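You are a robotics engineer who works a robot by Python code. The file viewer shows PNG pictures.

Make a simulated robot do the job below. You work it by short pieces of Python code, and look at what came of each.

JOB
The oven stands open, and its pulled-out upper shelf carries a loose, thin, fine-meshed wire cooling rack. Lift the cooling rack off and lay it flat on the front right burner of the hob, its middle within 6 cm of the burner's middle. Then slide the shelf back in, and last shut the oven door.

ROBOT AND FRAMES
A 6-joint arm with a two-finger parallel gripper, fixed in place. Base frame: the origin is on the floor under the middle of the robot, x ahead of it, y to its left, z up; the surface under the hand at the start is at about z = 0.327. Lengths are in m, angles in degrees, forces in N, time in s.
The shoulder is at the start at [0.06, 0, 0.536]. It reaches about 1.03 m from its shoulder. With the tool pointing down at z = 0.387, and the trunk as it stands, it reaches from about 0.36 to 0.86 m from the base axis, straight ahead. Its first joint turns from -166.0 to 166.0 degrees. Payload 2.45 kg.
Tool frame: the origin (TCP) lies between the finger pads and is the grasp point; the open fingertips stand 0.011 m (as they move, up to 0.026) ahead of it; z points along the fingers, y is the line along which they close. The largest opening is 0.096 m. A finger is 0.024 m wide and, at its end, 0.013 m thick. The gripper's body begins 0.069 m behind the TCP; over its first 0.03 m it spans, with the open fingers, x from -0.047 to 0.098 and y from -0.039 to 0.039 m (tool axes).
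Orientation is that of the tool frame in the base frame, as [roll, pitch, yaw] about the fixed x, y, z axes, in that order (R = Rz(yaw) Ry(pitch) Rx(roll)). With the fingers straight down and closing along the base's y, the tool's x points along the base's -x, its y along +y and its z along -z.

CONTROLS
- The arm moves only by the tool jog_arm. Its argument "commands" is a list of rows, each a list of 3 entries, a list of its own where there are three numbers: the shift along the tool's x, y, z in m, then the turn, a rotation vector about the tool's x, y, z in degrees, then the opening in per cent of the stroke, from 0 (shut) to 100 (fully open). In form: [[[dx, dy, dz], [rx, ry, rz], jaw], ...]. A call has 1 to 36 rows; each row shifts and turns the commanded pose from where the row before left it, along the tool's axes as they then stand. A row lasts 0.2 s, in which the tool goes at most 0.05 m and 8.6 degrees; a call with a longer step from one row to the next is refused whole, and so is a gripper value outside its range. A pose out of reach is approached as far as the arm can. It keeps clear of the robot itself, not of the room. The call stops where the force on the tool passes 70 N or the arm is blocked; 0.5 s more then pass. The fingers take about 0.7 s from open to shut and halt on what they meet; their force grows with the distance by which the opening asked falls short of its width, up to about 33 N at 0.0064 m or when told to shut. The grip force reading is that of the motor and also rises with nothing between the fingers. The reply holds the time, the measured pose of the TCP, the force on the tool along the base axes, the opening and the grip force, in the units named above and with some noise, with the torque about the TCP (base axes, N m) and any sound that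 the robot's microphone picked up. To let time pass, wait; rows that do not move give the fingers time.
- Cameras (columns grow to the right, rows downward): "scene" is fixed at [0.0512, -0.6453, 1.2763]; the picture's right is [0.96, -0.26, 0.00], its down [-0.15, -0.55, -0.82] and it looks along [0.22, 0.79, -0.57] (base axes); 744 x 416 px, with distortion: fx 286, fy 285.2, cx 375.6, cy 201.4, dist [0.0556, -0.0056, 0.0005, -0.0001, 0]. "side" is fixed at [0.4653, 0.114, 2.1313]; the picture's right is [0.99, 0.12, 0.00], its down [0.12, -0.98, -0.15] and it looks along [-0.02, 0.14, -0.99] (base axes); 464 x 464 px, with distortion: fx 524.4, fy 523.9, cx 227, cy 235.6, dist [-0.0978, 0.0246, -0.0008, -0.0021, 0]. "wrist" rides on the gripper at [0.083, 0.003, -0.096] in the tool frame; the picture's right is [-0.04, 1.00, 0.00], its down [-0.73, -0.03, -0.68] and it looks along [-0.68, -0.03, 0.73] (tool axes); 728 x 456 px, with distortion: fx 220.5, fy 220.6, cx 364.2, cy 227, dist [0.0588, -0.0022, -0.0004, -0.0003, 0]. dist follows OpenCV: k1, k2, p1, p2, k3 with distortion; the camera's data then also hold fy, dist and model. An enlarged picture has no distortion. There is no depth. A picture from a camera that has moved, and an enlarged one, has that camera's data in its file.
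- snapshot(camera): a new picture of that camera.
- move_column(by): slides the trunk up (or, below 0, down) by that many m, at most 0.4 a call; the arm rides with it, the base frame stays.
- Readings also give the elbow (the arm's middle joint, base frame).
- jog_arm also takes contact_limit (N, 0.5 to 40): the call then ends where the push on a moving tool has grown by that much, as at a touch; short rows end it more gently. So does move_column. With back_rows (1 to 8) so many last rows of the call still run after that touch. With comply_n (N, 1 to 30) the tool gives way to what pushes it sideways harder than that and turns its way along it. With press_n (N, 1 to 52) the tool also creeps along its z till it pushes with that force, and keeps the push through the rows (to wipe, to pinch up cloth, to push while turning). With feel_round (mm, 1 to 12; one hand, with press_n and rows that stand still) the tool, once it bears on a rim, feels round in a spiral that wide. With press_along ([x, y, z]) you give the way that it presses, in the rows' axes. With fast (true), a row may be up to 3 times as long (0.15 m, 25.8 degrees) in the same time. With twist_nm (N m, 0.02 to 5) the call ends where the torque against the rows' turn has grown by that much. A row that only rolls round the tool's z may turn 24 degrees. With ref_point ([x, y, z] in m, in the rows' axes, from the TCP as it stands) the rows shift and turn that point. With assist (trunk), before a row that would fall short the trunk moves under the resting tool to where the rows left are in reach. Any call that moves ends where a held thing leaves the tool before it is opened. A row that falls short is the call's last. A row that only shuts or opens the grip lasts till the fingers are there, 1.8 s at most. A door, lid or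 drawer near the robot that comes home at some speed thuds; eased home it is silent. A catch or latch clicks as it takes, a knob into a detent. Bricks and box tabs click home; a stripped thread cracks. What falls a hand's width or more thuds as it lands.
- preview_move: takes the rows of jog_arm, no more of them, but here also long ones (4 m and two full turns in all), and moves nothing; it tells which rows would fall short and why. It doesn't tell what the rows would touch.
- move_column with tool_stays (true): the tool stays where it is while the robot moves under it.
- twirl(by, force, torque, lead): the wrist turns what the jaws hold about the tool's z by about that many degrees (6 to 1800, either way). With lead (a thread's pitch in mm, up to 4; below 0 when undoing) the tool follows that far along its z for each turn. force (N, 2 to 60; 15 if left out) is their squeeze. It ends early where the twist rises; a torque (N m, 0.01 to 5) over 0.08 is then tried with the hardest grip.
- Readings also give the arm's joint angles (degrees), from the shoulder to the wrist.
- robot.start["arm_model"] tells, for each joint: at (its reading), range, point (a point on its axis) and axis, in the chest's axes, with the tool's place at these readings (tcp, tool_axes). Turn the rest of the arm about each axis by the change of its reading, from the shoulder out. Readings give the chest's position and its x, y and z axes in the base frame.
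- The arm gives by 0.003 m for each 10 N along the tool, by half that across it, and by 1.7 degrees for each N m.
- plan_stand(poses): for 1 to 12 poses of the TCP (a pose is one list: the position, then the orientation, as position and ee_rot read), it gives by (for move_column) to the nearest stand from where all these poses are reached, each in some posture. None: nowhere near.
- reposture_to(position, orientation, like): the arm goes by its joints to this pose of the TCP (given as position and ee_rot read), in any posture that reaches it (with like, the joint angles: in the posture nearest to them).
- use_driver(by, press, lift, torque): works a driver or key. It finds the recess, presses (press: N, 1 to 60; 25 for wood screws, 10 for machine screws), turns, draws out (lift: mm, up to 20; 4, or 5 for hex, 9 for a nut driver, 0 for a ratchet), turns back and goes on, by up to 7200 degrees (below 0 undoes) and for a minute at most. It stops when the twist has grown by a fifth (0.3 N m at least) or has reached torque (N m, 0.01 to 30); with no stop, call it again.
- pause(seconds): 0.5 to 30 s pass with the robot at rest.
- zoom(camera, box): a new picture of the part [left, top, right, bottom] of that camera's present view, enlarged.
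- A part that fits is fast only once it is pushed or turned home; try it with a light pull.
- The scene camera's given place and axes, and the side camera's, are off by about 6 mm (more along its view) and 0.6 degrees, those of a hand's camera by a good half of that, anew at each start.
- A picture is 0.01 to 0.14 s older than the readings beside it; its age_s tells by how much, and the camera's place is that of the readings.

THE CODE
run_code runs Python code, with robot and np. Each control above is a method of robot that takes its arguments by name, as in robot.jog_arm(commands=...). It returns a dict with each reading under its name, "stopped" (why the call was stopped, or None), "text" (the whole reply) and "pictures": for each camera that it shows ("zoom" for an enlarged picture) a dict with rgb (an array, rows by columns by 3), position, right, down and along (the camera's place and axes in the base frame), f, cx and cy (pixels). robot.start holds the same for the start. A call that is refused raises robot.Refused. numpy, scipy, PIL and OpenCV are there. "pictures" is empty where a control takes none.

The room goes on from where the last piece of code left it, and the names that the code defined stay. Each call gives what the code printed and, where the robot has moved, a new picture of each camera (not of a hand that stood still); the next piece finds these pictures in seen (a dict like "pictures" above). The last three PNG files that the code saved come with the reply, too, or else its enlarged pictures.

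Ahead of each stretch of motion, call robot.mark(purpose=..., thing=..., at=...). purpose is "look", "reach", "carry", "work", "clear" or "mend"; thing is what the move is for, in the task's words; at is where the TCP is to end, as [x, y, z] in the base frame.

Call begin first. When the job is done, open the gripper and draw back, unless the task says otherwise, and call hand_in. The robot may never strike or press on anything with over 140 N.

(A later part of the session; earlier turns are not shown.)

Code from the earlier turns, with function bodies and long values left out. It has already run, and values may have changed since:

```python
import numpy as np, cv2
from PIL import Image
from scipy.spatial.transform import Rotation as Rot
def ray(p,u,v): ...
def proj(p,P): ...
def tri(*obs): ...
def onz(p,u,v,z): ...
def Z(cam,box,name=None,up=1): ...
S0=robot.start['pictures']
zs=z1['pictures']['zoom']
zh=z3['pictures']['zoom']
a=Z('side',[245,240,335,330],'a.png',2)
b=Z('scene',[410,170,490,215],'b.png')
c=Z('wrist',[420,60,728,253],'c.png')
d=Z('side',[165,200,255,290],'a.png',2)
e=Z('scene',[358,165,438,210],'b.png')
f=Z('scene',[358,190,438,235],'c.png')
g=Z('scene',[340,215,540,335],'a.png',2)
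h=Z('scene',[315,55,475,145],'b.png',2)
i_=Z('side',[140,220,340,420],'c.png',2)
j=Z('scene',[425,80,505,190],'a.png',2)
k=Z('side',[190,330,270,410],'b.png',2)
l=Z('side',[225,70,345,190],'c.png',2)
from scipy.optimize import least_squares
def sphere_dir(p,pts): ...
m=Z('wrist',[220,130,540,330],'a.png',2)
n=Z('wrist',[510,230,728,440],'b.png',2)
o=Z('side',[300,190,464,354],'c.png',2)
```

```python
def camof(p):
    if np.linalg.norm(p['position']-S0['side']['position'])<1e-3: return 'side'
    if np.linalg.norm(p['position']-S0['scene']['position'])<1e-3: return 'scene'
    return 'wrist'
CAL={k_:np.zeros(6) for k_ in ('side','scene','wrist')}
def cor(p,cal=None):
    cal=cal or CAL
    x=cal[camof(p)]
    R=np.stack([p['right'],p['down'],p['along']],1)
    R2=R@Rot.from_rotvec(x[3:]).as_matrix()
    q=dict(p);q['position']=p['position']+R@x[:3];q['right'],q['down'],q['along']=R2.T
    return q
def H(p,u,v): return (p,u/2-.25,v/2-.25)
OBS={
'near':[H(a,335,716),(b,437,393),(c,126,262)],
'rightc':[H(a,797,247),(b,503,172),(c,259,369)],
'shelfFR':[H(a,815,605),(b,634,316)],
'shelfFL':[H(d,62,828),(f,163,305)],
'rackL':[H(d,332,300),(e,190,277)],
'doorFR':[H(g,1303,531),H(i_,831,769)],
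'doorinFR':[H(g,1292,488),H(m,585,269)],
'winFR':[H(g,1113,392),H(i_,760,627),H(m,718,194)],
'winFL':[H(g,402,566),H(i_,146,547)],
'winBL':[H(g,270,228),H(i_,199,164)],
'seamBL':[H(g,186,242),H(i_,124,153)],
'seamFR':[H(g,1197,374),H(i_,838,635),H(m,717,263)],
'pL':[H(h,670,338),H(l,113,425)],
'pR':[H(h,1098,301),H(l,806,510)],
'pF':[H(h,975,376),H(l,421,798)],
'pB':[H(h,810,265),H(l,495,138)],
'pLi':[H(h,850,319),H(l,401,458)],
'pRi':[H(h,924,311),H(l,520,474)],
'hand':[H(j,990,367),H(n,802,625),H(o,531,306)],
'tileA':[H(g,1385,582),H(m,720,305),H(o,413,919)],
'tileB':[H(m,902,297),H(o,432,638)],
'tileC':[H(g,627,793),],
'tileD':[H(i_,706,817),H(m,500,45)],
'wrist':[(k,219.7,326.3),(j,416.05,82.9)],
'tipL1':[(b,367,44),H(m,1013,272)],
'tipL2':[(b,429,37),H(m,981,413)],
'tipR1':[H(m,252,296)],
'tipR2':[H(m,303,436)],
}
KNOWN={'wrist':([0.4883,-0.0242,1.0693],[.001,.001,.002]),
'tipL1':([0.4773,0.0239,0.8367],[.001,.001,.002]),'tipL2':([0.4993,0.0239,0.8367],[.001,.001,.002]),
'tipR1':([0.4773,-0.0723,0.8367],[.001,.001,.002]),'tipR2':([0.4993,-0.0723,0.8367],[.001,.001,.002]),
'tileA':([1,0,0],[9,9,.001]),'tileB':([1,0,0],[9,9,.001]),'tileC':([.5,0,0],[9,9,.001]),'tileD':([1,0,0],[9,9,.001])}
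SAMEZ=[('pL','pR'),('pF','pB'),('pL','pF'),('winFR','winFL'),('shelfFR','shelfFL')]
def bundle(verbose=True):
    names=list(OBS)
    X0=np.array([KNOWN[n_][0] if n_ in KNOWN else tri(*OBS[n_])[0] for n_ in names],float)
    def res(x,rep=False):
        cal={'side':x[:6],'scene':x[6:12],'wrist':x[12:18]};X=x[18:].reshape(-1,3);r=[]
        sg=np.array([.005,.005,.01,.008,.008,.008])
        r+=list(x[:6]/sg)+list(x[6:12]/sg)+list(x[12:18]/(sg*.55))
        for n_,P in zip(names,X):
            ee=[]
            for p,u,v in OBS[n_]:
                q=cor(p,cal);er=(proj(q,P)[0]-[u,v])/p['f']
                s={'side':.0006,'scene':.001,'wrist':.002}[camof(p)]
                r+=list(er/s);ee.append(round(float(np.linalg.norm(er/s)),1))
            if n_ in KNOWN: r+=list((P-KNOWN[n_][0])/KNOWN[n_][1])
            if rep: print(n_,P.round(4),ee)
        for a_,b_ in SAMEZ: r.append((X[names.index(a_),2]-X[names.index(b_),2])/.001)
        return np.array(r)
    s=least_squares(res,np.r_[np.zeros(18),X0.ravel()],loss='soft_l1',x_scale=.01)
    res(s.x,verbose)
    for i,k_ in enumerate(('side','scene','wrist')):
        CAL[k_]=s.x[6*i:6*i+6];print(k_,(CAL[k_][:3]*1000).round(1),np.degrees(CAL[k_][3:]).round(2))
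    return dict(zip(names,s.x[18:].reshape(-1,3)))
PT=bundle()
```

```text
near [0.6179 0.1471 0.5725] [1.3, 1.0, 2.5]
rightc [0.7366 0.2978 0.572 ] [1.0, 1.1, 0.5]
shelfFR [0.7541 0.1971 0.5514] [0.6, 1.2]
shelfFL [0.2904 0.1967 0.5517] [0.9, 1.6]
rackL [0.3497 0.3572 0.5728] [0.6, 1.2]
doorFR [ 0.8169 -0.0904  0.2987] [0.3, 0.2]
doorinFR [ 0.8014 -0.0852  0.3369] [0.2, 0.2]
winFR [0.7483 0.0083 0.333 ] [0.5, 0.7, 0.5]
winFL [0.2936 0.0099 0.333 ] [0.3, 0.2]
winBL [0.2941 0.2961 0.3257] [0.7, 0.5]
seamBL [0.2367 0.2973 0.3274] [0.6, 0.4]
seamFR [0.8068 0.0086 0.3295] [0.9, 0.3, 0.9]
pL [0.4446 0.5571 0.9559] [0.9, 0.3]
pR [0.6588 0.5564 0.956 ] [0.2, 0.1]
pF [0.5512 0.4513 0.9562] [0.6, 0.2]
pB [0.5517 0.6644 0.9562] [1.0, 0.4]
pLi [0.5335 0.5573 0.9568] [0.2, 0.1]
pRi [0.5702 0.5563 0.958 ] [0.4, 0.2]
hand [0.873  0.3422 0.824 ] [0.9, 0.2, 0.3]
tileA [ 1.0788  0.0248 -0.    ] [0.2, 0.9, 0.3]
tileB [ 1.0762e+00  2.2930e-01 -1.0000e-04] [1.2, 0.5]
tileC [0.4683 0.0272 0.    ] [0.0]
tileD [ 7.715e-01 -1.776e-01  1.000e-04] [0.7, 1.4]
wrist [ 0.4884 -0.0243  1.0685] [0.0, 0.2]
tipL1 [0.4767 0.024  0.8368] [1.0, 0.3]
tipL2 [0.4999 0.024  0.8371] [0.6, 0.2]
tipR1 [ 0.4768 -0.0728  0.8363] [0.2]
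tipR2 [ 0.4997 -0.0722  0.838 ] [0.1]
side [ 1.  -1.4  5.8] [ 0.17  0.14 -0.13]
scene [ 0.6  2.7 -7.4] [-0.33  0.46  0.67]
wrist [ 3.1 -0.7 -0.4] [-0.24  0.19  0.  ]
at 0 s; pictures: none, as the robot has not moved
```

```python
def ortho(p,z,x0,x1,y0,y1,res=0.0004,step=0.02,name='a.png'):
    xs=np.arange(x0,x1,res);ys=np.arange(y1,y0,-res)
    X,Y=np.meshgrid(xs,ys);P=np.stack([X.ravel(),Y.ravel(),np.full(X.size,z)],1)-p['position']
    cc=np.stack([P@p['right'],P@p['down'],P@p['along']],1)
    xx=cc[:,0]/cc[:,2];yy=cc[:,1]/cc[:,2]
    if 'dist' in p:
        k1,k2,p1,p2,k3=p['dist'];r2=xx*xx+yy*yy;s=1+k1*r2+k2*r2*r2
        xx,yy=xx*s+2*p1*xx*yy+p2*(r2+2*xx*xx),yy*s+p1*(r2+2*yy*yy)+2*p2*xx*yy
    u=(xx*p['f']+p['cx']).reshape(X.shape).astype('f4');v=(yy*p.get('fy',p['f'])+p['cy']).reshape(X.shape).astype('f4')
    im=cv2.remap(np.ascontiguousarray(p['rgb']),u,v,cv2.INTER_CUBIC)
    ov=im.copy()
    for x in np.arange(np.ceil(x0/step)*step,x1,step):
        c_=int(round((x-x0)/res));cv2.line(ov,(c_,0),(c_,im.shape[0]),(0,255,255),1)
    for y in np.arange(np.ceil(y0/step)*step,y1,step):
        r_=int(round((y1-y)/res));cv2.line(ov,(0,r_),(im.shape[1],r_),(0,255,255),1)
    im=cv2.addWeighted(im,.8,ov,.2,0)
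    for x in np.arange(np.ceil(x0/step)*step,x1,step): cv2.putText(im,'%.2f'%x,(int((x-x0)/res)+1,12),0,.4,(255,255,0),1)
    for y in np.arange(np.ceil(y0/step)*step,y1,step): cv2.putText(im,'%.2f'%y,(0,int((y1-y)/res)-2),0,.4,(255,255,0),1)
    Image.fromarray(im).save(name)
ortho(cor(a),0.572,0.52,0.78,0.11,0.35,res=0.00025)
ortho(cor(zs),0.572,0.26,0.80,0.08,0.46,res=0.0005,name='b.png')
print('far corner',onz(cor(e),315,97,0.572))
print('lower shelf front',[onz(cor(f),62,270,z) for z in (0.42,0.44,0.46,0.48)])
print('counter edge',[onz(cor(o),u/2,v/2,0.905) for u,v in ((0,181),(927,295))])
AM=robot.start['arm_model']
Q0=np.array(AM['at']);RG=np.array(AM['range']);PTS=np.array(AM['point']);AX=np.array(AM['axis'])
CH=np.array(robot.start['chest position'])
IDX=[0,1,3,4,5,6]
def fk(q,ch=None,allp=False):
    ch=CH if ch is None else ch
    R=np.eye(3);t=np.zeros(3);ps=[]
    for i in IDX:
        ps.append(R@PTS[i]+t+ch)
        Ri=Rot.from_rotvec(AX[i]/np.linalg.norm(AX[i])*np.radians(q[i]-Q0[i])).as_matrix()
        t=t+R@(PTS[i]-Ri@PTS[i]);R=R@Ri
    p=R@np.array(AM['tcp'])+t+ch;Rt=R@np.array(AM['tool_axes']).T
    return (p,Rt,np.array(ps)) if allp else (p,Rt)
def ik(p,R,q0,ch=None):
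    def full(x):
        q=np.zeros(7);q[IDX]=x;return q
    def r(x):
        pp,RR=fk(full(x),ch);return np.r_[(pp-p)*5,Rot.from_matrix(R.T@RR).as_rotvec()]
    s=least_squares(r,np.array(q0,float)[IDX],method='lm')
    return full(s.x),np.linalg.norm(s.fun)
def Rt(yaw,pitch=0,roll=0):
    # tool z at azimuth yaw, pitched down by pitch; tool y up at roll 0
    y=np.radians(yaw);pp=np.radians(pitch)
    z=np.array([np.cos(y)*np.cos(pp),np.sin(y)*np.cos(pp),-np.sin(pp)]);x=np.array([-np.sin(y),np.cos(y),0])
    return np.stack([x,np.cross(z,x),z],1)@Rot.from_euler('z',roll,degrees=True).as_matrix()
np.set_printoptions(suppress=True,precision=4,linewidth=160)
for yaw in (80,90,96,100,105,112):
  for dz in (0,0.07):
    q,er=ik(np.array([0.613,0.165,0.572]),Rt(yaw),[5,40,0,90,90,95,-40],CH+[0,0,dz]);print(yaw,dz,q.round(1),round(er,4))
```

```text
far corner [0.4615 0.5054 0.572 ]
lower shelf front [array([0.29  , 0.3945, 0.42  ]), array([0.2844, 0.3701, 0.44  ]), array([0.2788, 0.3457, 0.46  ]), array([0.2732, 0.3213, 0.48  ])]
counter edge [array([0.6147, 0.3541, 0.905 ]), array([1.0179, 0.3536, 0.905 ])]
80 0 [  5.9  33.1   0.  111.4  93.3  87.6 -54.6] 0.0
80 0.07 [  5.9  40.8   0.  111.5  93.6  88.1 -62.4] 0.0
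90 0 [  5.9  36.8   0.  104.   85.4  93.7 -50.9] 0.0
90 0.07 [  5.9  44.    0.  104.1  85.   93.1 -58.2] 0.0
96 0 [  5.5  39.    0.   99.4  81.3  97.6 -49. ] 0.0
96 0.07 [  5.5  46.    0.   99.5  80.5  96.5 -56. ] 0.0
100 0 [  5.2  40.6   0.   96.3  78.8 100.3 -47.9] 0.0
100 0.07 [  5.2  47.3   0.   96.3  77.7  98.9 -54.6] 0.0
105 0 [  4.6  42.5   0.   92.3  75.9 103.8 -46.6] 0.0
105 0.07 [  4.6  49.1   0.   92.4  74.4 102.1 -53.1] 0.0
112 0 [  3.7  45.3   0.   86.7  72.2 108.8 -44.9] 0.0
112 0.07 [  3.7  51.6   0.   86.7  70.3 106.7 -51.2] 0.0
at 0 s; pictures: a.png, b.png
```

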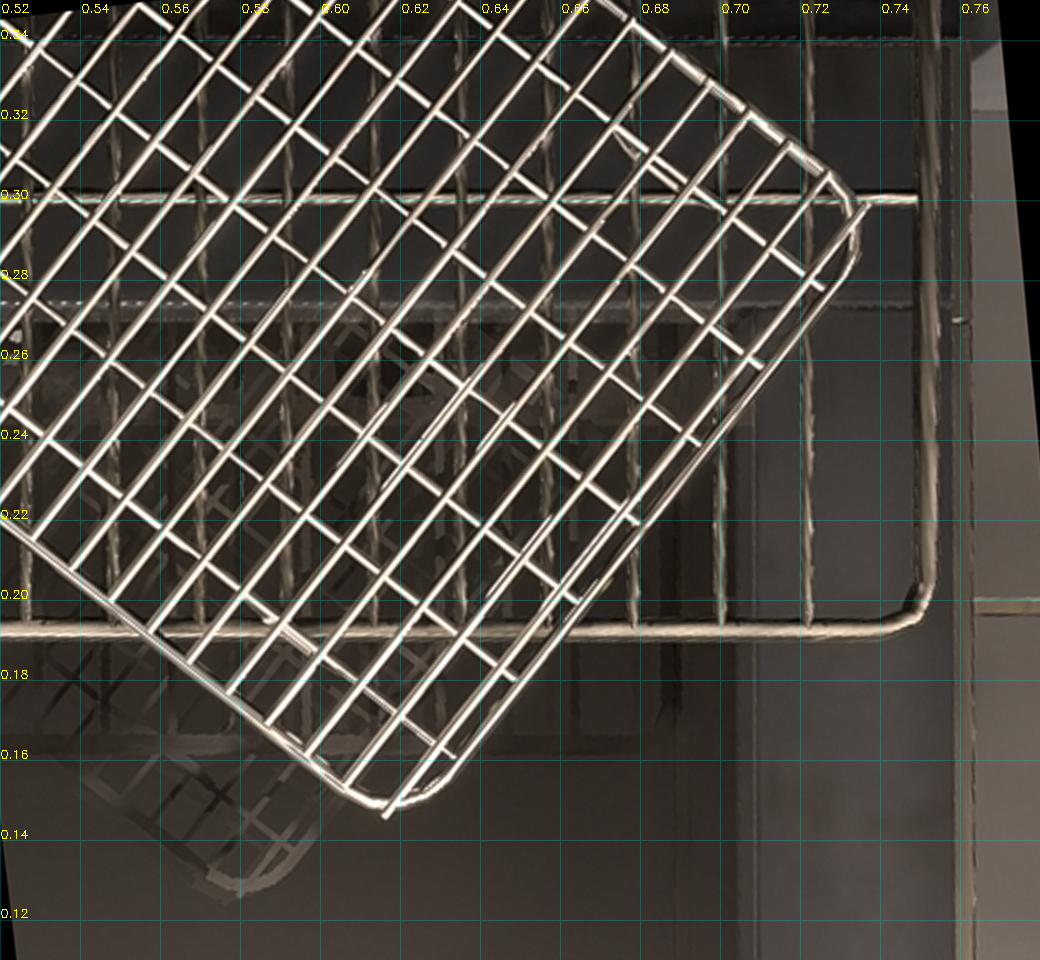

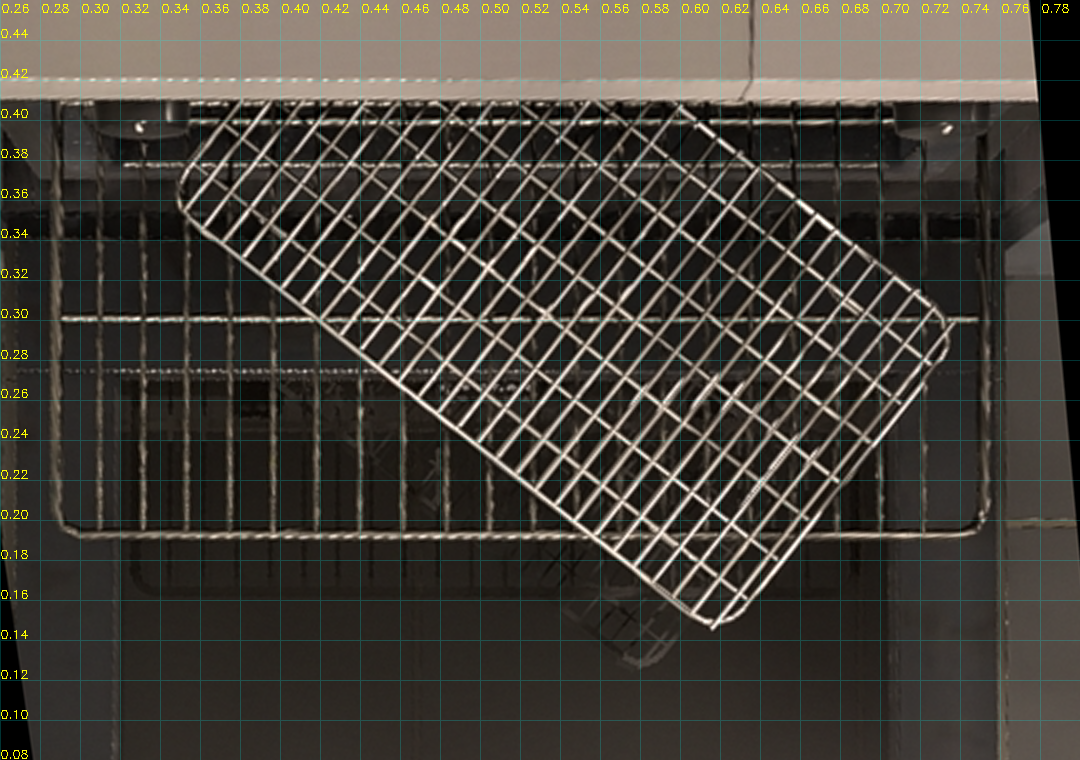

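```python
from scipy.spatial.transform import Slerp, RotationSpline
from scipy.interpolate import CubicSpline, PchipInterpolator
def pose(r): return np.array(r['position'],float),Rot.from_euler('xyz',r['ee_rot'],degrees=True).as_matrix()
CMD=list(pose(robot.start));LAST=robot.start;JAW=100
def torows(P,Rs,J,start=None):
    p,R=start or CMD;rows=[]
    for pi,Ri,ji in zip(P,Rs,J):
        rows.append([(R.T@(pi-p)).tolist(),np.degrees(Rot.from_matrix(R.T@Ri).as_rotvec()).tolist(),float(ji)]);p,R=pi,Ri
    return rows
def path(wps,vmax=0.04,wmax=7,smooth=0.25,ramp=2.0):
    # wps: (p,R,jaw); corners are rounded, speed is ramped
    W=[(CMD[0],CMD[1],JAW)]+[(np.array(p,float),R,j_) for p,R,j_ in wps]
    dur=[max(np.linalg.norm(B[0]-A[0])/vmax,np.degrees(Rot.from_matrix(A[1].T@B[1]).magnitude())/wmax,1e-3) for A,B in zip(W,W[1:])]
    T=np.r_[0,np.cumsum(dur)]
    qs=Rot.from_matrix([w[1] for w in W]).as_quat()
    for i in range(1,len(qs)):
        if qs[i]@qs[i-1]<0: qs[i]*=-1
    dt=0.02;ts=np.arange(0,T[-1]+dt,dt).clip(0,T[-1])
    Q=Slerp(T,Rot.from_quat(qs))(ts).as_quat()
    for i in range(1,len(Q)):
        if Q[i]@Q[i-1]<0: Q[i]*=-1
    X=np.c_[np.stack([np.interp(ts,T,[w[0][i] for w in W]) for i in range(3)],1),Q,np.interp(ts,T,[w[2] for w in W])]
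    nk=int(ramp/dt)
    X=np.r_[np.repeat(X[:1],nk-1,0),X,np.repeat(X[-1:],nk-1,0)]
    X=np.stack([np.convolve(X[:,i],np.ones(nk)/nk,'valid') for i in range(8)],1)
    n=int(np.ceil(len(X)*dt));ii=np.round(np.linspace(0,len(X)-1,n+1)).astype(int)[1:]
    X=X[ii];return X[:,:3],Rot.from_quat(X[:,3:7]).as_matrix(),X[:,7].clip(0,100)
def check(P,Rs,J=None,q=None,ch=None,every=1):
    q=np.array(LAST['joint angles']) if q is None else q
    ch=np.array(LAST['chest position']) if ch is None else ch
    for i,(p,R) in enumerate(zip(P,Rs)):
        q2,er=ik(p,R,q,ch);ps=fk(q2,ch,True)[2]
        if i%every==0 or i==len(P)-1: print(i,p.round(3),q2[IDX].round(0),'dq',abs(q2-q).max().round(0),'el',ps[2].round(2),'wr',ps[4].round(2),'LIM' if ((q2<RG[:,0])|(q2>RG[:,1])).any() else '', 'ERR' if er>1e-3 else '')
        q=q2
    return q
def show(r):
    p,R=pose(r)
    print('stop:',r['stopped'],'| t',r['time_s'],'p',p,'dp',(p-CMD[0]).round(4),'drot',np.degrees(Rot.from_matrix(R@CMD[1].T).as_rotvec()).round(2),'F',r['wrist_force'],'T',r['wrist_torque'],'w',r['gripper_width'],r['gripper_force'],'q',r['joint angles'],'chest',r['chest position'][2])
    ex=[l_ for l_ in r['text'].split('\n') if l_.split(':')[0] not in ('time_s','position','ee_rot','wrist_force','wrist_torque','gripper_width','gripper_force','joint angles','elbow','trunk travel left (down, up)','chest position','chest axes')]
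    print('   ',ex)
def go(P,Rs,J,**kw):
    global LAST,JAW
    r=robot.jog_arm(commands=torows(P,Rs,J),**kw);LAST=r;JAW=float(J[-1])
    if r['stopped'] or 'comply_n' in kw: CMD[:]=pose(r)
    else: CMD[:]=[np.array(P[-1]),np.array(Rs[-1])]
    show(r);return r
RG1=Rt(100);G1=np.array([0.6275,0.1604,0.572])
pre=G1-0.055*RG1[:,2]
pl=path([(G1-0.10*RG1[:,2]+[-0.005,0,0.015],Rt(100,5),42),(pre,RG1,35)])
check(*pl,every=2)
pv=robot.preview_move(commands=torows(*pl));print(pv['text'])
```

```text
0 [ 0.491 -0.023  0.843] [  4.   3.  75.   2. 102.  -4.] dq 2.0 el [ 0.12 -0.    0.95] wr [ 0.49 -0.03  1.06]  
2 [ 0.512 -0.011  0.807] [ 8.  6. 78. 13. 99. -7.] dq 6.0 el [ 0.14 -0.01  0.94] wr [ 0.52 -0.06  1.02]  
4 [0.536 0.003 0.766] [ 11.  10.  82.  25.  96. -13.] dq 6.0 el [ 0.17 -0.02  0.94] wr [ 0.55 -0.1   0.96]  
6 [0.559 0.016 0.726] [ 14.  15.  86.  37.  95. -20.] dq 6.0 el [ 0.2  -0.03  0.93] wr [ 0.58 -0.12  0.9 ]  
8 [0.583 0.03  0.684] [ 15.  22.  88.  48.  95. -27.] dq 5.0 el [ 0.24 -0.05  0.91] wr [ 0.61 -0.15  0.82]  
10 [0.607 0.043 0.643] [ 15.  30.  89.  58.  98. -34.] dq 5.0 el [ 0.29 -0.06  0.88] wr [ 0.64 -0.16  0.73]  
12 [0.631 0.058 0.602] [ 15.  39.  87.  67. 103. -40.] dq 5.0 el [ 0.34 -0.07  0.83] wr [ 0.67 -0.16  0.64]  
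14 [0.638 0.097 0.575] [ 11.  44.  89.  75. 105. -45.] dq 3.0 el [ 0.37 -0.06  0.81] wr [ 0.68 -0.12  0.58]  
15 [0.637 0.106 0.572] [ 10.  44.  89.  76. 105. -45.] dq 1.0 el [ 0.37 -0.06  0.81] wr [ 0.68 -0.11  0.57]  
every row is in reach
at 0 s; pictures: scene, wrist, side
```

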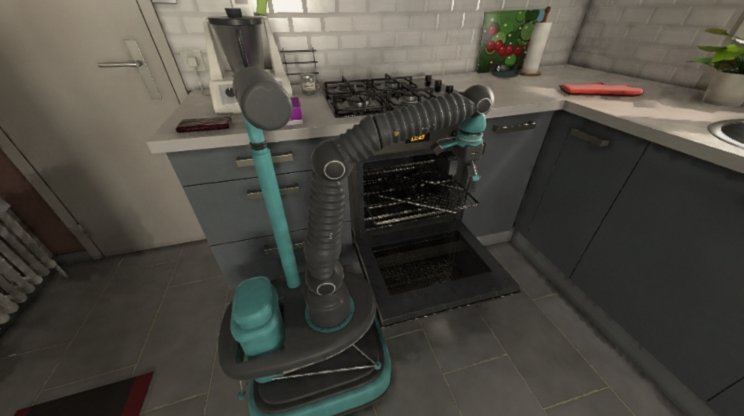

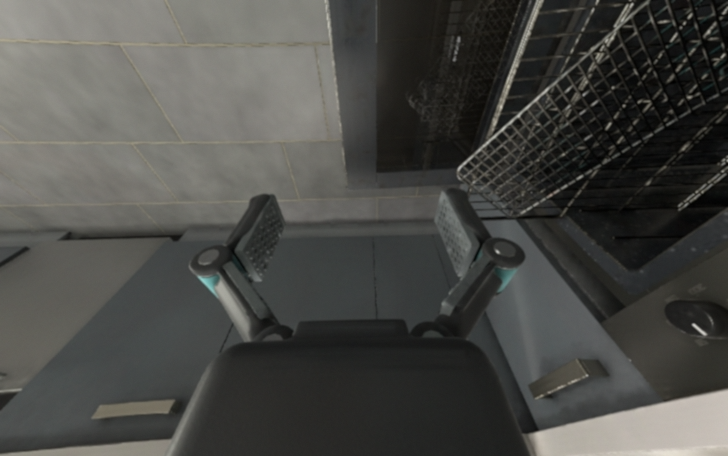

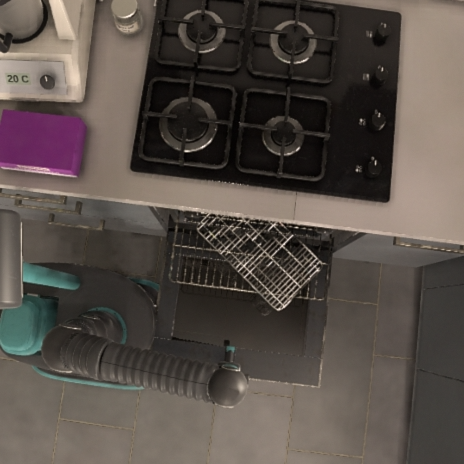

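```python
robot.mark(purpose='reach',thing='cooling rack',at=G1.tolist())
r=go(*pl)
w1=Z('wrist',[280,130,450,300],'a.png',2)
s1=Z('side',[240,275,330,365],'b.png',2)
c1=Z('scene',[425,180,525,240],'c.png',2)
```

```text
stop: None | t 3.8 p [0.6376 0.1065 0.5722] dp [0.0005 0.0003 0.0002] drot [-0.02  0.1  -0.  ] F [-0.1, 0.5, -0.8] T [0.01, -0.02, 0.03] w 0.035 0.0 q [10.3, 44.2, 0.0, 89.1, 75.8, 104.6, -44.9] chest 0.5349
    ["joints allow a turn about the tool's z of: [210.0, -120.0]"]
at 4 s; pictures: scene, wrist, side, a.png, b.png, c.png
```

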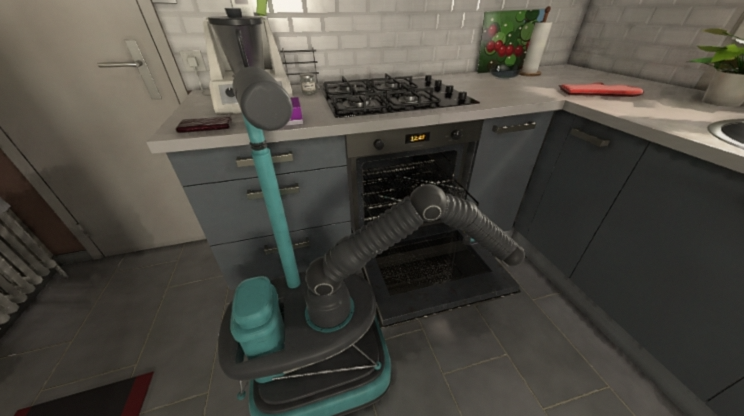

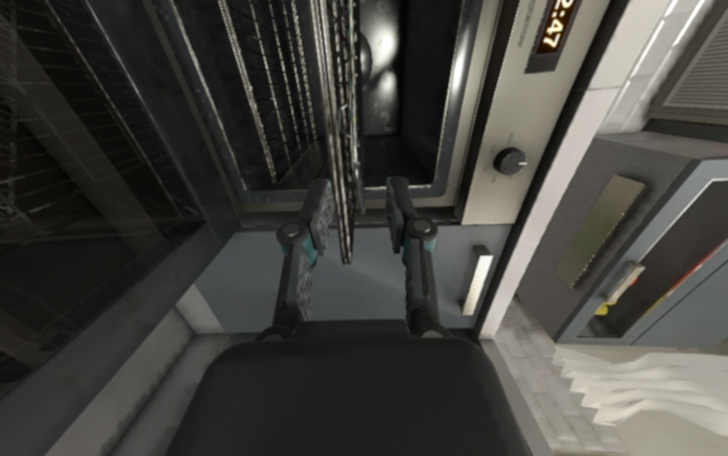

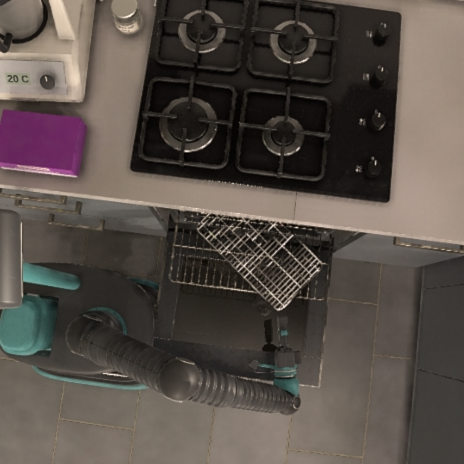

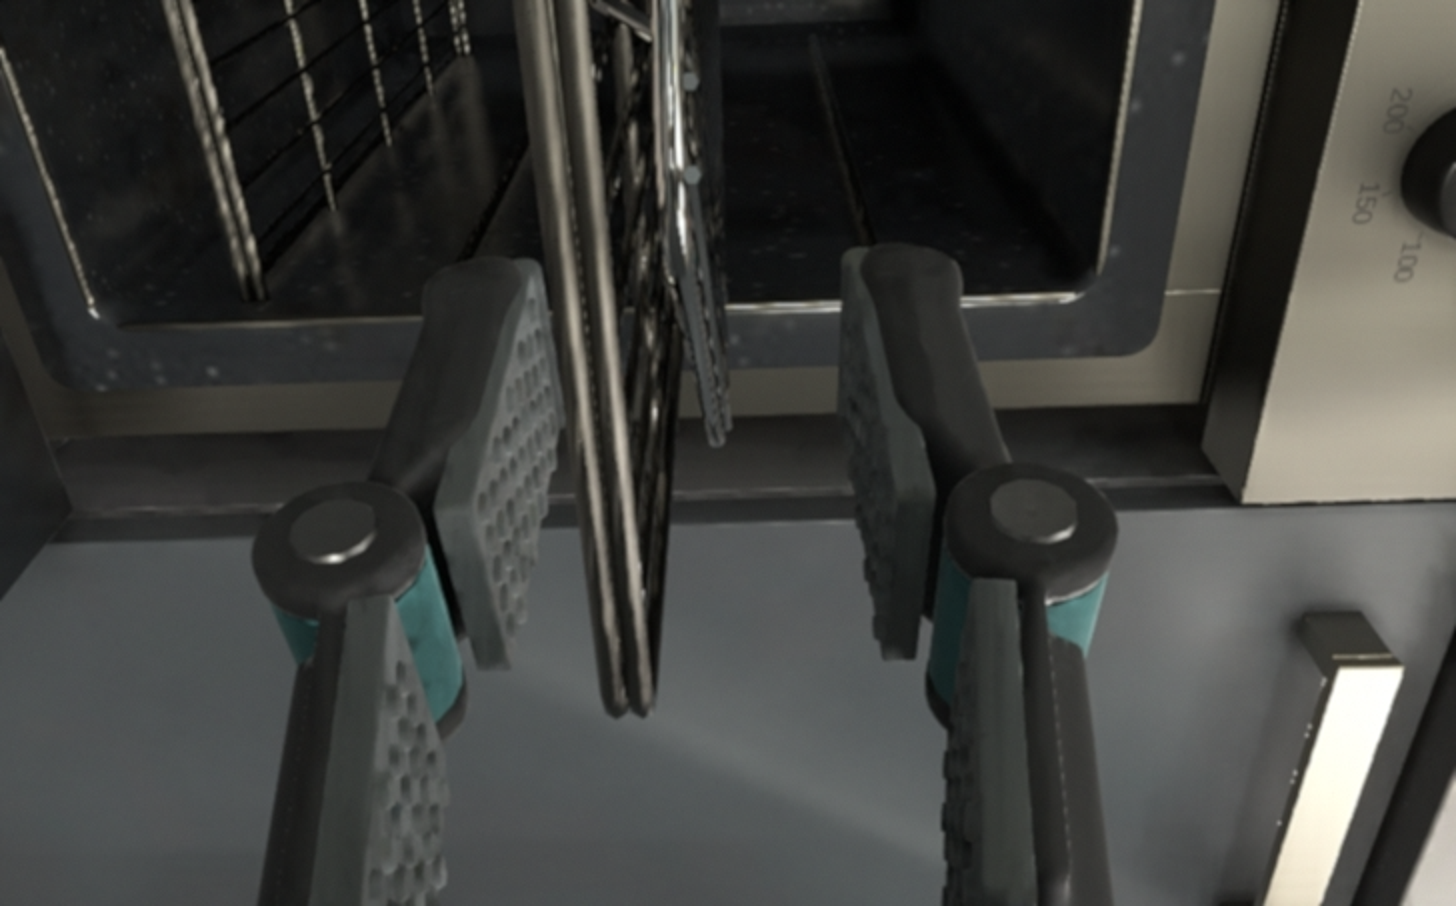

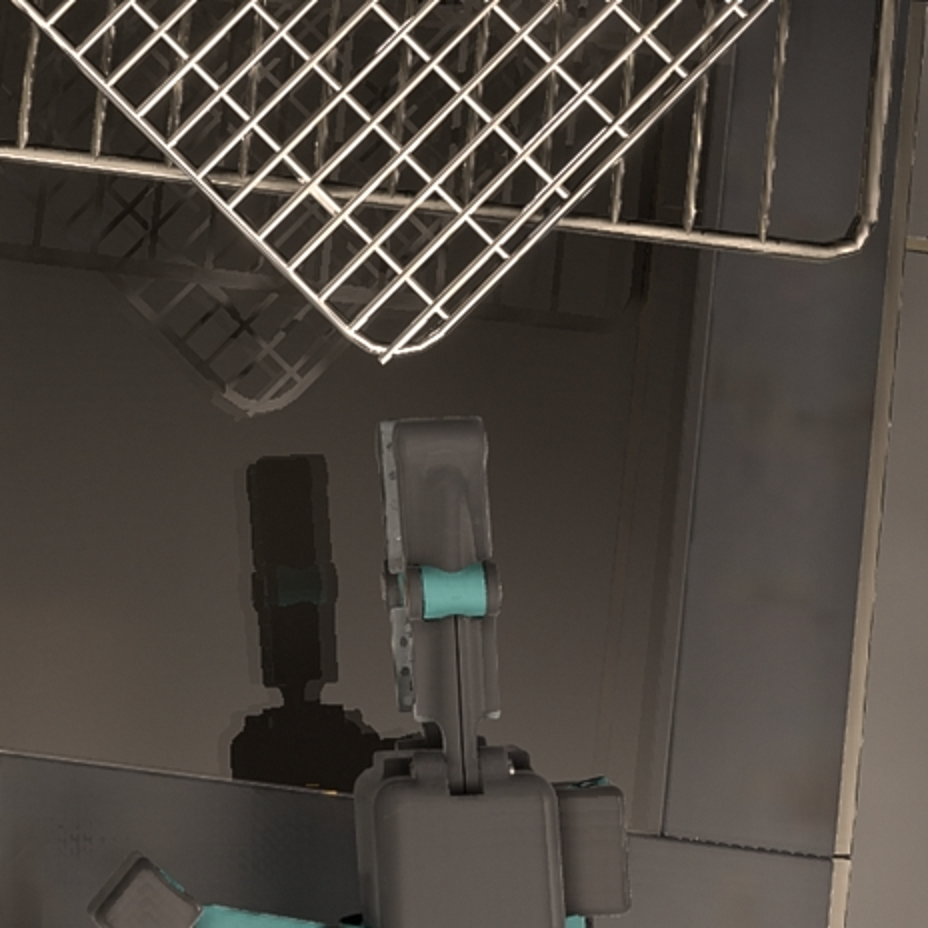

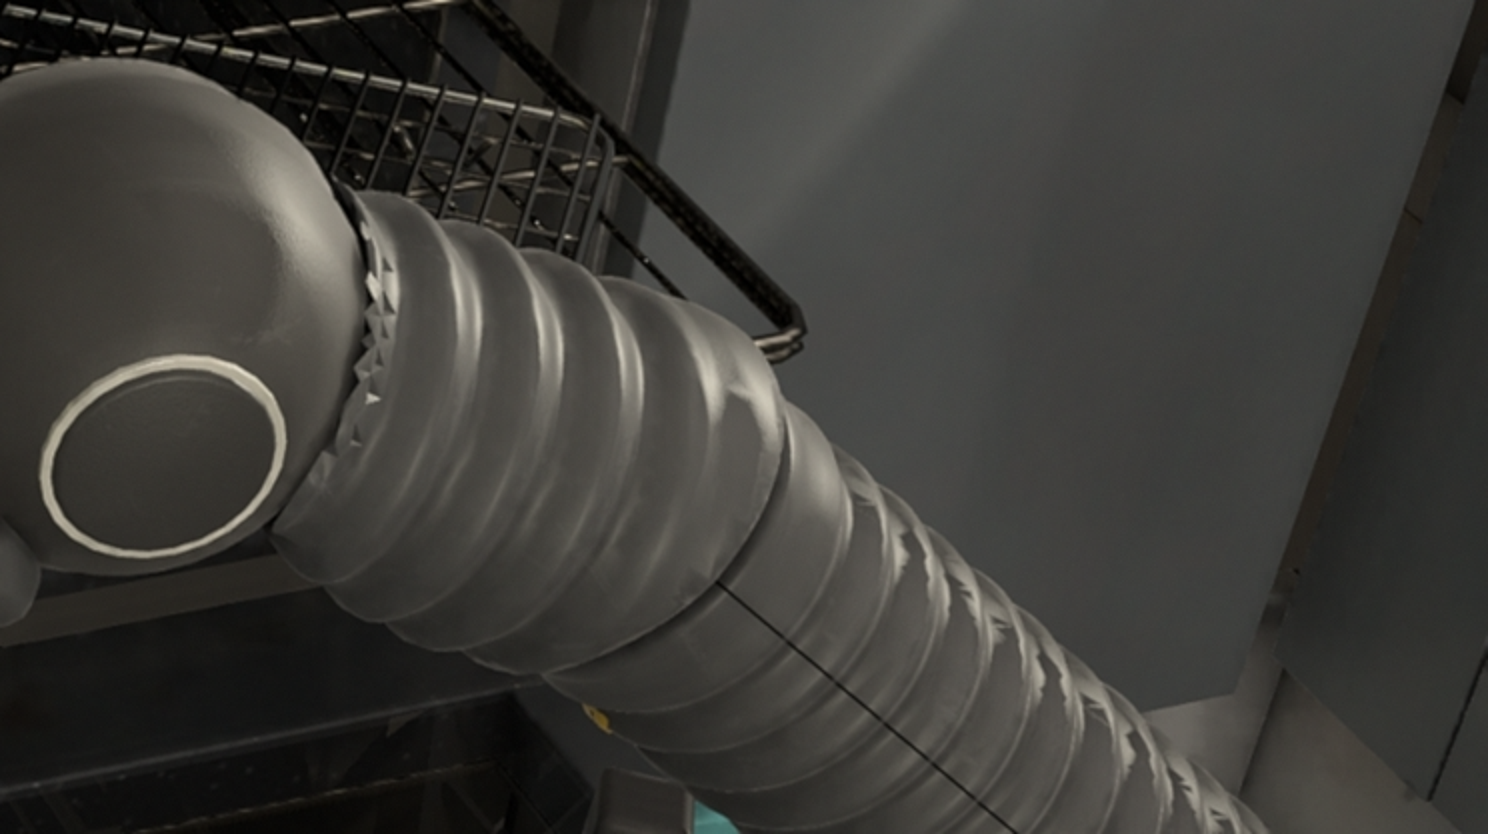

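```python
W1=seen['wrist']
OBS['wireend']=[H(a,333,721),H(w1,692,174)]
OBS['rightc'].append(H(w1,724,428))
OBS['hand'].append(H(w1,1402,667))
OBS['panelBR']=[H(n,863,404),H(w1,1243,502)]
p_,R_=pose(LAST)
OBS['tipU']=[H(s1,438,417)];KNOWN['tipU']=(p_+R_@[0,0.022,0.025],[.001,.0015,.003])
OBS['tipA']=[H(w1,541,264)];KNOWN['tipA']=(p_+R_@[0.0115,-0.018,0.025],[.001,.0015,.001])
OBS['tipB']=[H(w1,843,254)];KNOWN['tipB']=(p_+R_@[0.0115,0.018,0.025],[.001,.0015,.001])
PT=bundle()
print('tip',onz(cor(s1),438/2,417/2,0.594),'bar front',onz(cor(s1),430/2,212/2,0.555),'rim',onz(cor(s1),410/2,354/2,0.571))
print('foot top',onz(cor(s1),345/2,222/2,0.57))
o_,d_=ray(cor(w1),650/2,35/2)
for t in (0.15,0.16,0.17,0.18,0.19,0.2,0.21): print(t,o_+d_*t)
w2=Z('wrist',[270,0,430,150],'a.png',2)
c2=Z('scene',[335,110,495,200],'b.png',2)
c3=Z('scene',[365,65,485,133],'c.png',2)
```

```text
near [0.6188 0.1479 0.5712] [1.3, 0.9, 2.4]
rightc [0.7379 0.2996 0.5702] [1.0, 1.2, 0.6, 0.1]
shelfFR [0.7555 0.1984 0.5501] [0.7, 1.2]
shelfFL [0.2901 0.1973 0.5503] [0.8, 1.4]
rackL [0.3494 0.3587 0.5712] [0.6, 1.0]
doorFR [ 0.8187 -0.0902  0.2974] [0.1, 0.1]
doorinFR [ 0.8031 -0.0849  0.3354] [0.2, 0.2]
winFR [0.7499 0.0088 0.3314] [0.5, 0.8, 0.5]
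winFL [0.2937 0.0097 0.3314] [0.1, 0.1]
winBL [0.2938 0.297  0.3236] [0.9, 0.6]
seamBL [0.2362 0.2982 0.3252] [0.8, 0.5]
seamFR [0.8086 0.0091 0.3281] [0.8, 0.2, 1.0]
pL [0.4443 0.5597 0.9555] [1.0, 0.3]
pR [0.6594 0.5594 0.9556] [0.2, 0.1]
pF [0.5514 0.4537 0.9559] [0.7, 0.3]
pB [0.5517 0.6676 0.9558] [1.0, 0.4]
pLi [0.5335 0.5601 0.9564] [0.2, 0.1]
pRi [0.5704 0.5591 0.9576] [0.4, 0.2]
hand [0.875  0.3449 0.8229] [1.1, 0.7, 0.8, 0.9]
tileA [ 1.0807  0.0253 -0.0002] [0.3, 1.2, 0.5]
tileB [ 1.078   0.2304 -0.0001] [1.5, 0.6]
tileC [0.4685 0.026  0.    ] [0.0]
tileD [ 0.773  -0.1777  0.0001] [0.6, 1.2]
wrist [ 0.4887 -0.0241  1.0686] [0.3, 0.1]
tipL1 [0.4768 0.0241 0.8367] [0.8, 0.3]
tipL2 [0.5    0.0241 0.837 ] [0.7, 0.3]
tipR1 [ 0.477  -0.0725  0.8363] [0.1]
tipR2 [ 0.4999 -0.0719  0.8379] [0.2]
wireend [0.6172 0.1468 0.5717] [0.0, 0.0]
panelBR [0.8174 0.3756 0.7618] [0.4, 0.5]
tipU [0.6327 0.1323 0.5937] [0.6]
tipA [0.6218 0.1292 0.5543] [0.0]
tipB [0.6219 0.1293 0.5895] [0.2]
side [ 1.1 -3.6  1.2] [ 0.14  0.15 -0.19]
scene [ 0.7  3.4 -9.3] [-0.33  0.43  0.59]
wrist [ 3.3 -0.8 -0. ] [-0.28  0.23 -0.07]
tip [0.6324 0.1324 0.594 ] bar front [0.6279 0.1919 0.555 ] rim [0.6249 0.1496 0.571 ]
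foot top [0.602  0.1852 0.57  ]
0.15 [0.5999 0.144  0.5678]
0.16 [0.6018 0.1538 0.5671]
0.17 [0.6037 0.1636 0.5664]
0.18 [0.6056 0.1734 0.5657]
0.19 [0.6075 0.1832 0.565 ]
0.2 [0.6094 0.193  0.5643]
0.21 [0.6112 0.2028 0.5636]
at 4 s; pictures: a.png, b.png, c.png
```

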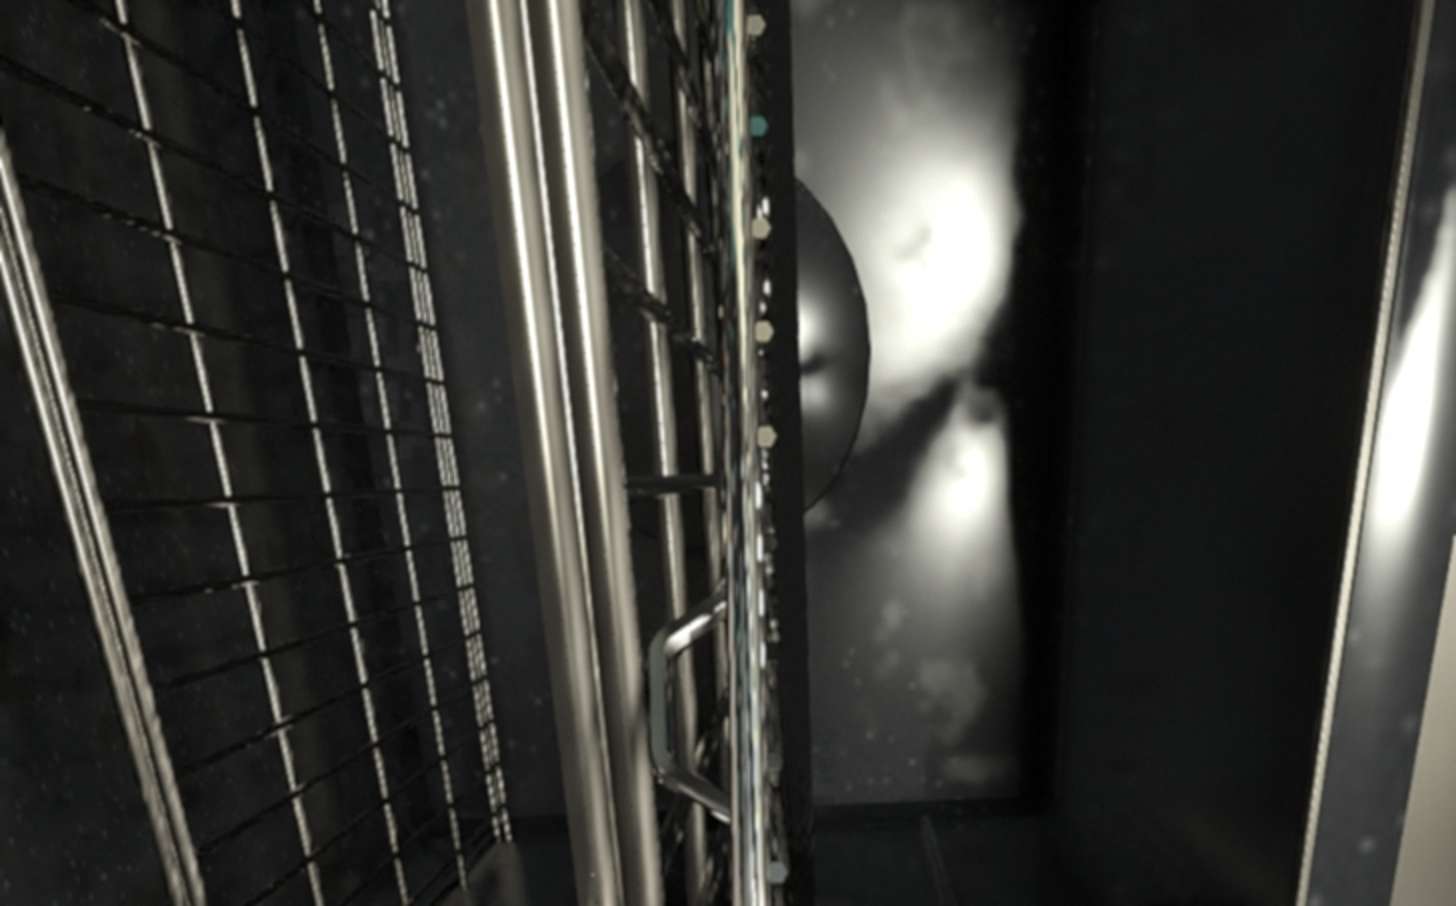

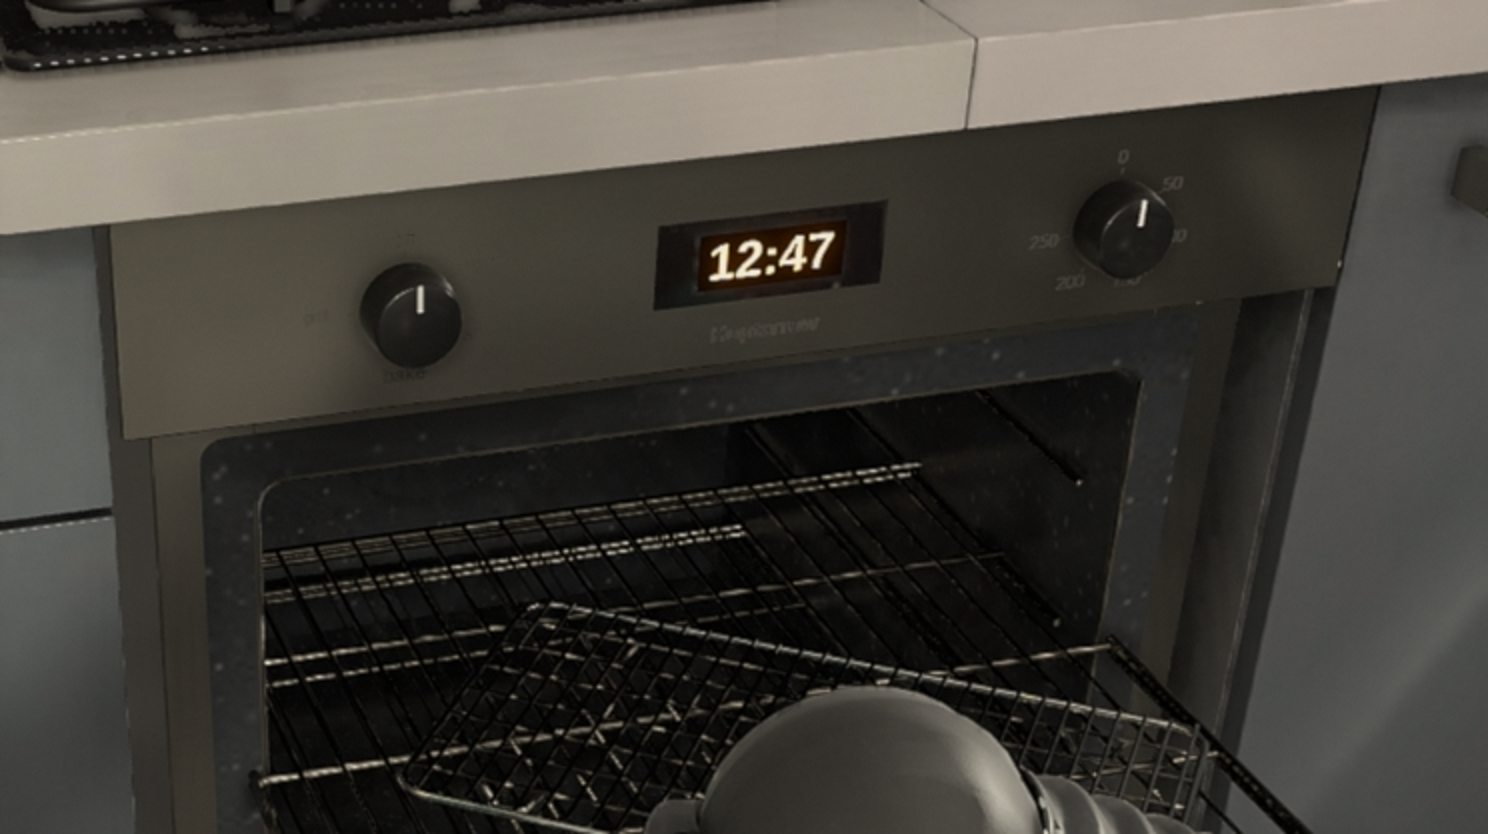

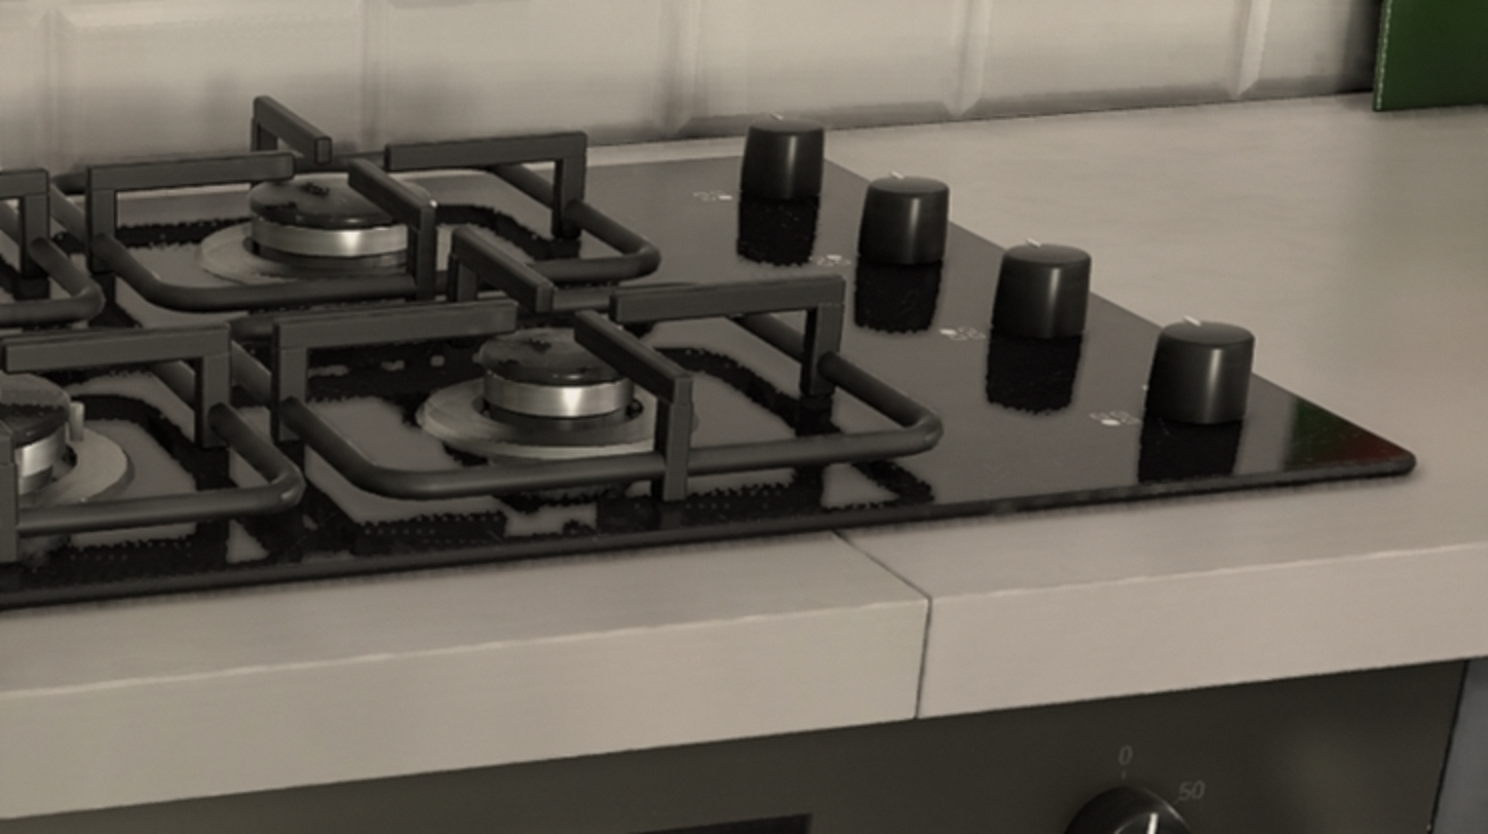

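```python
G1=np.array([0.6278,0.1595,0.571])
pl=path([(G1,RG1,22)],vmax=0.015,ramp=1.5)
r=go(*pl,contact_limit=4)
def grip(j_,n=1,**kw): return go([CMD[0]]*n,[CMD[1]]*n,[j_]*n,**kw)
if not r['stopped']:
    r=grip(0)
w1b=Z('wrist',[280,130,450,300],'a.png',2)
s2=Z('side',[240,275,330,365],'b.png',2)
```

```text
stop: None | t 6.5 p [0.6278 0.1592 0.5716] dp [ 0.     -0.0003  0.0006] drot [-0.03  0.2   0.  ] F [-0.8, -0.6, -0.2] T [-0.03, 0.03, -0.01] w 0.0213 0.0 q [5.5, 42.5, 0.0, 92.7, 78.9, 100.8, -46.2] chest 0.5349
    ["joints allow a turn about the tool's z of: [210.0, -120.0]"]
stop: None | t 7.7 p [0.6279 0.1592 0.5717] dp [ 0.0001 -0.0003  0.0007] drot [-0.02  0.1   0.  ] F [0.0, 0.4, 1.6] T [0.03, 0.0, 0.03] w 0.0053 32.0 q [5.5, 42.5, 0.0, 92.7, 78.9, 100.8, -46.2] chest 0.5349
    ['mean force: [0.1, -0.11, 0.4]', "joints allow a turn about the tool's z of: [210.0, -120.0]"]
at 8 s; pictures: scene, wrist, side, a.png, b.png
```

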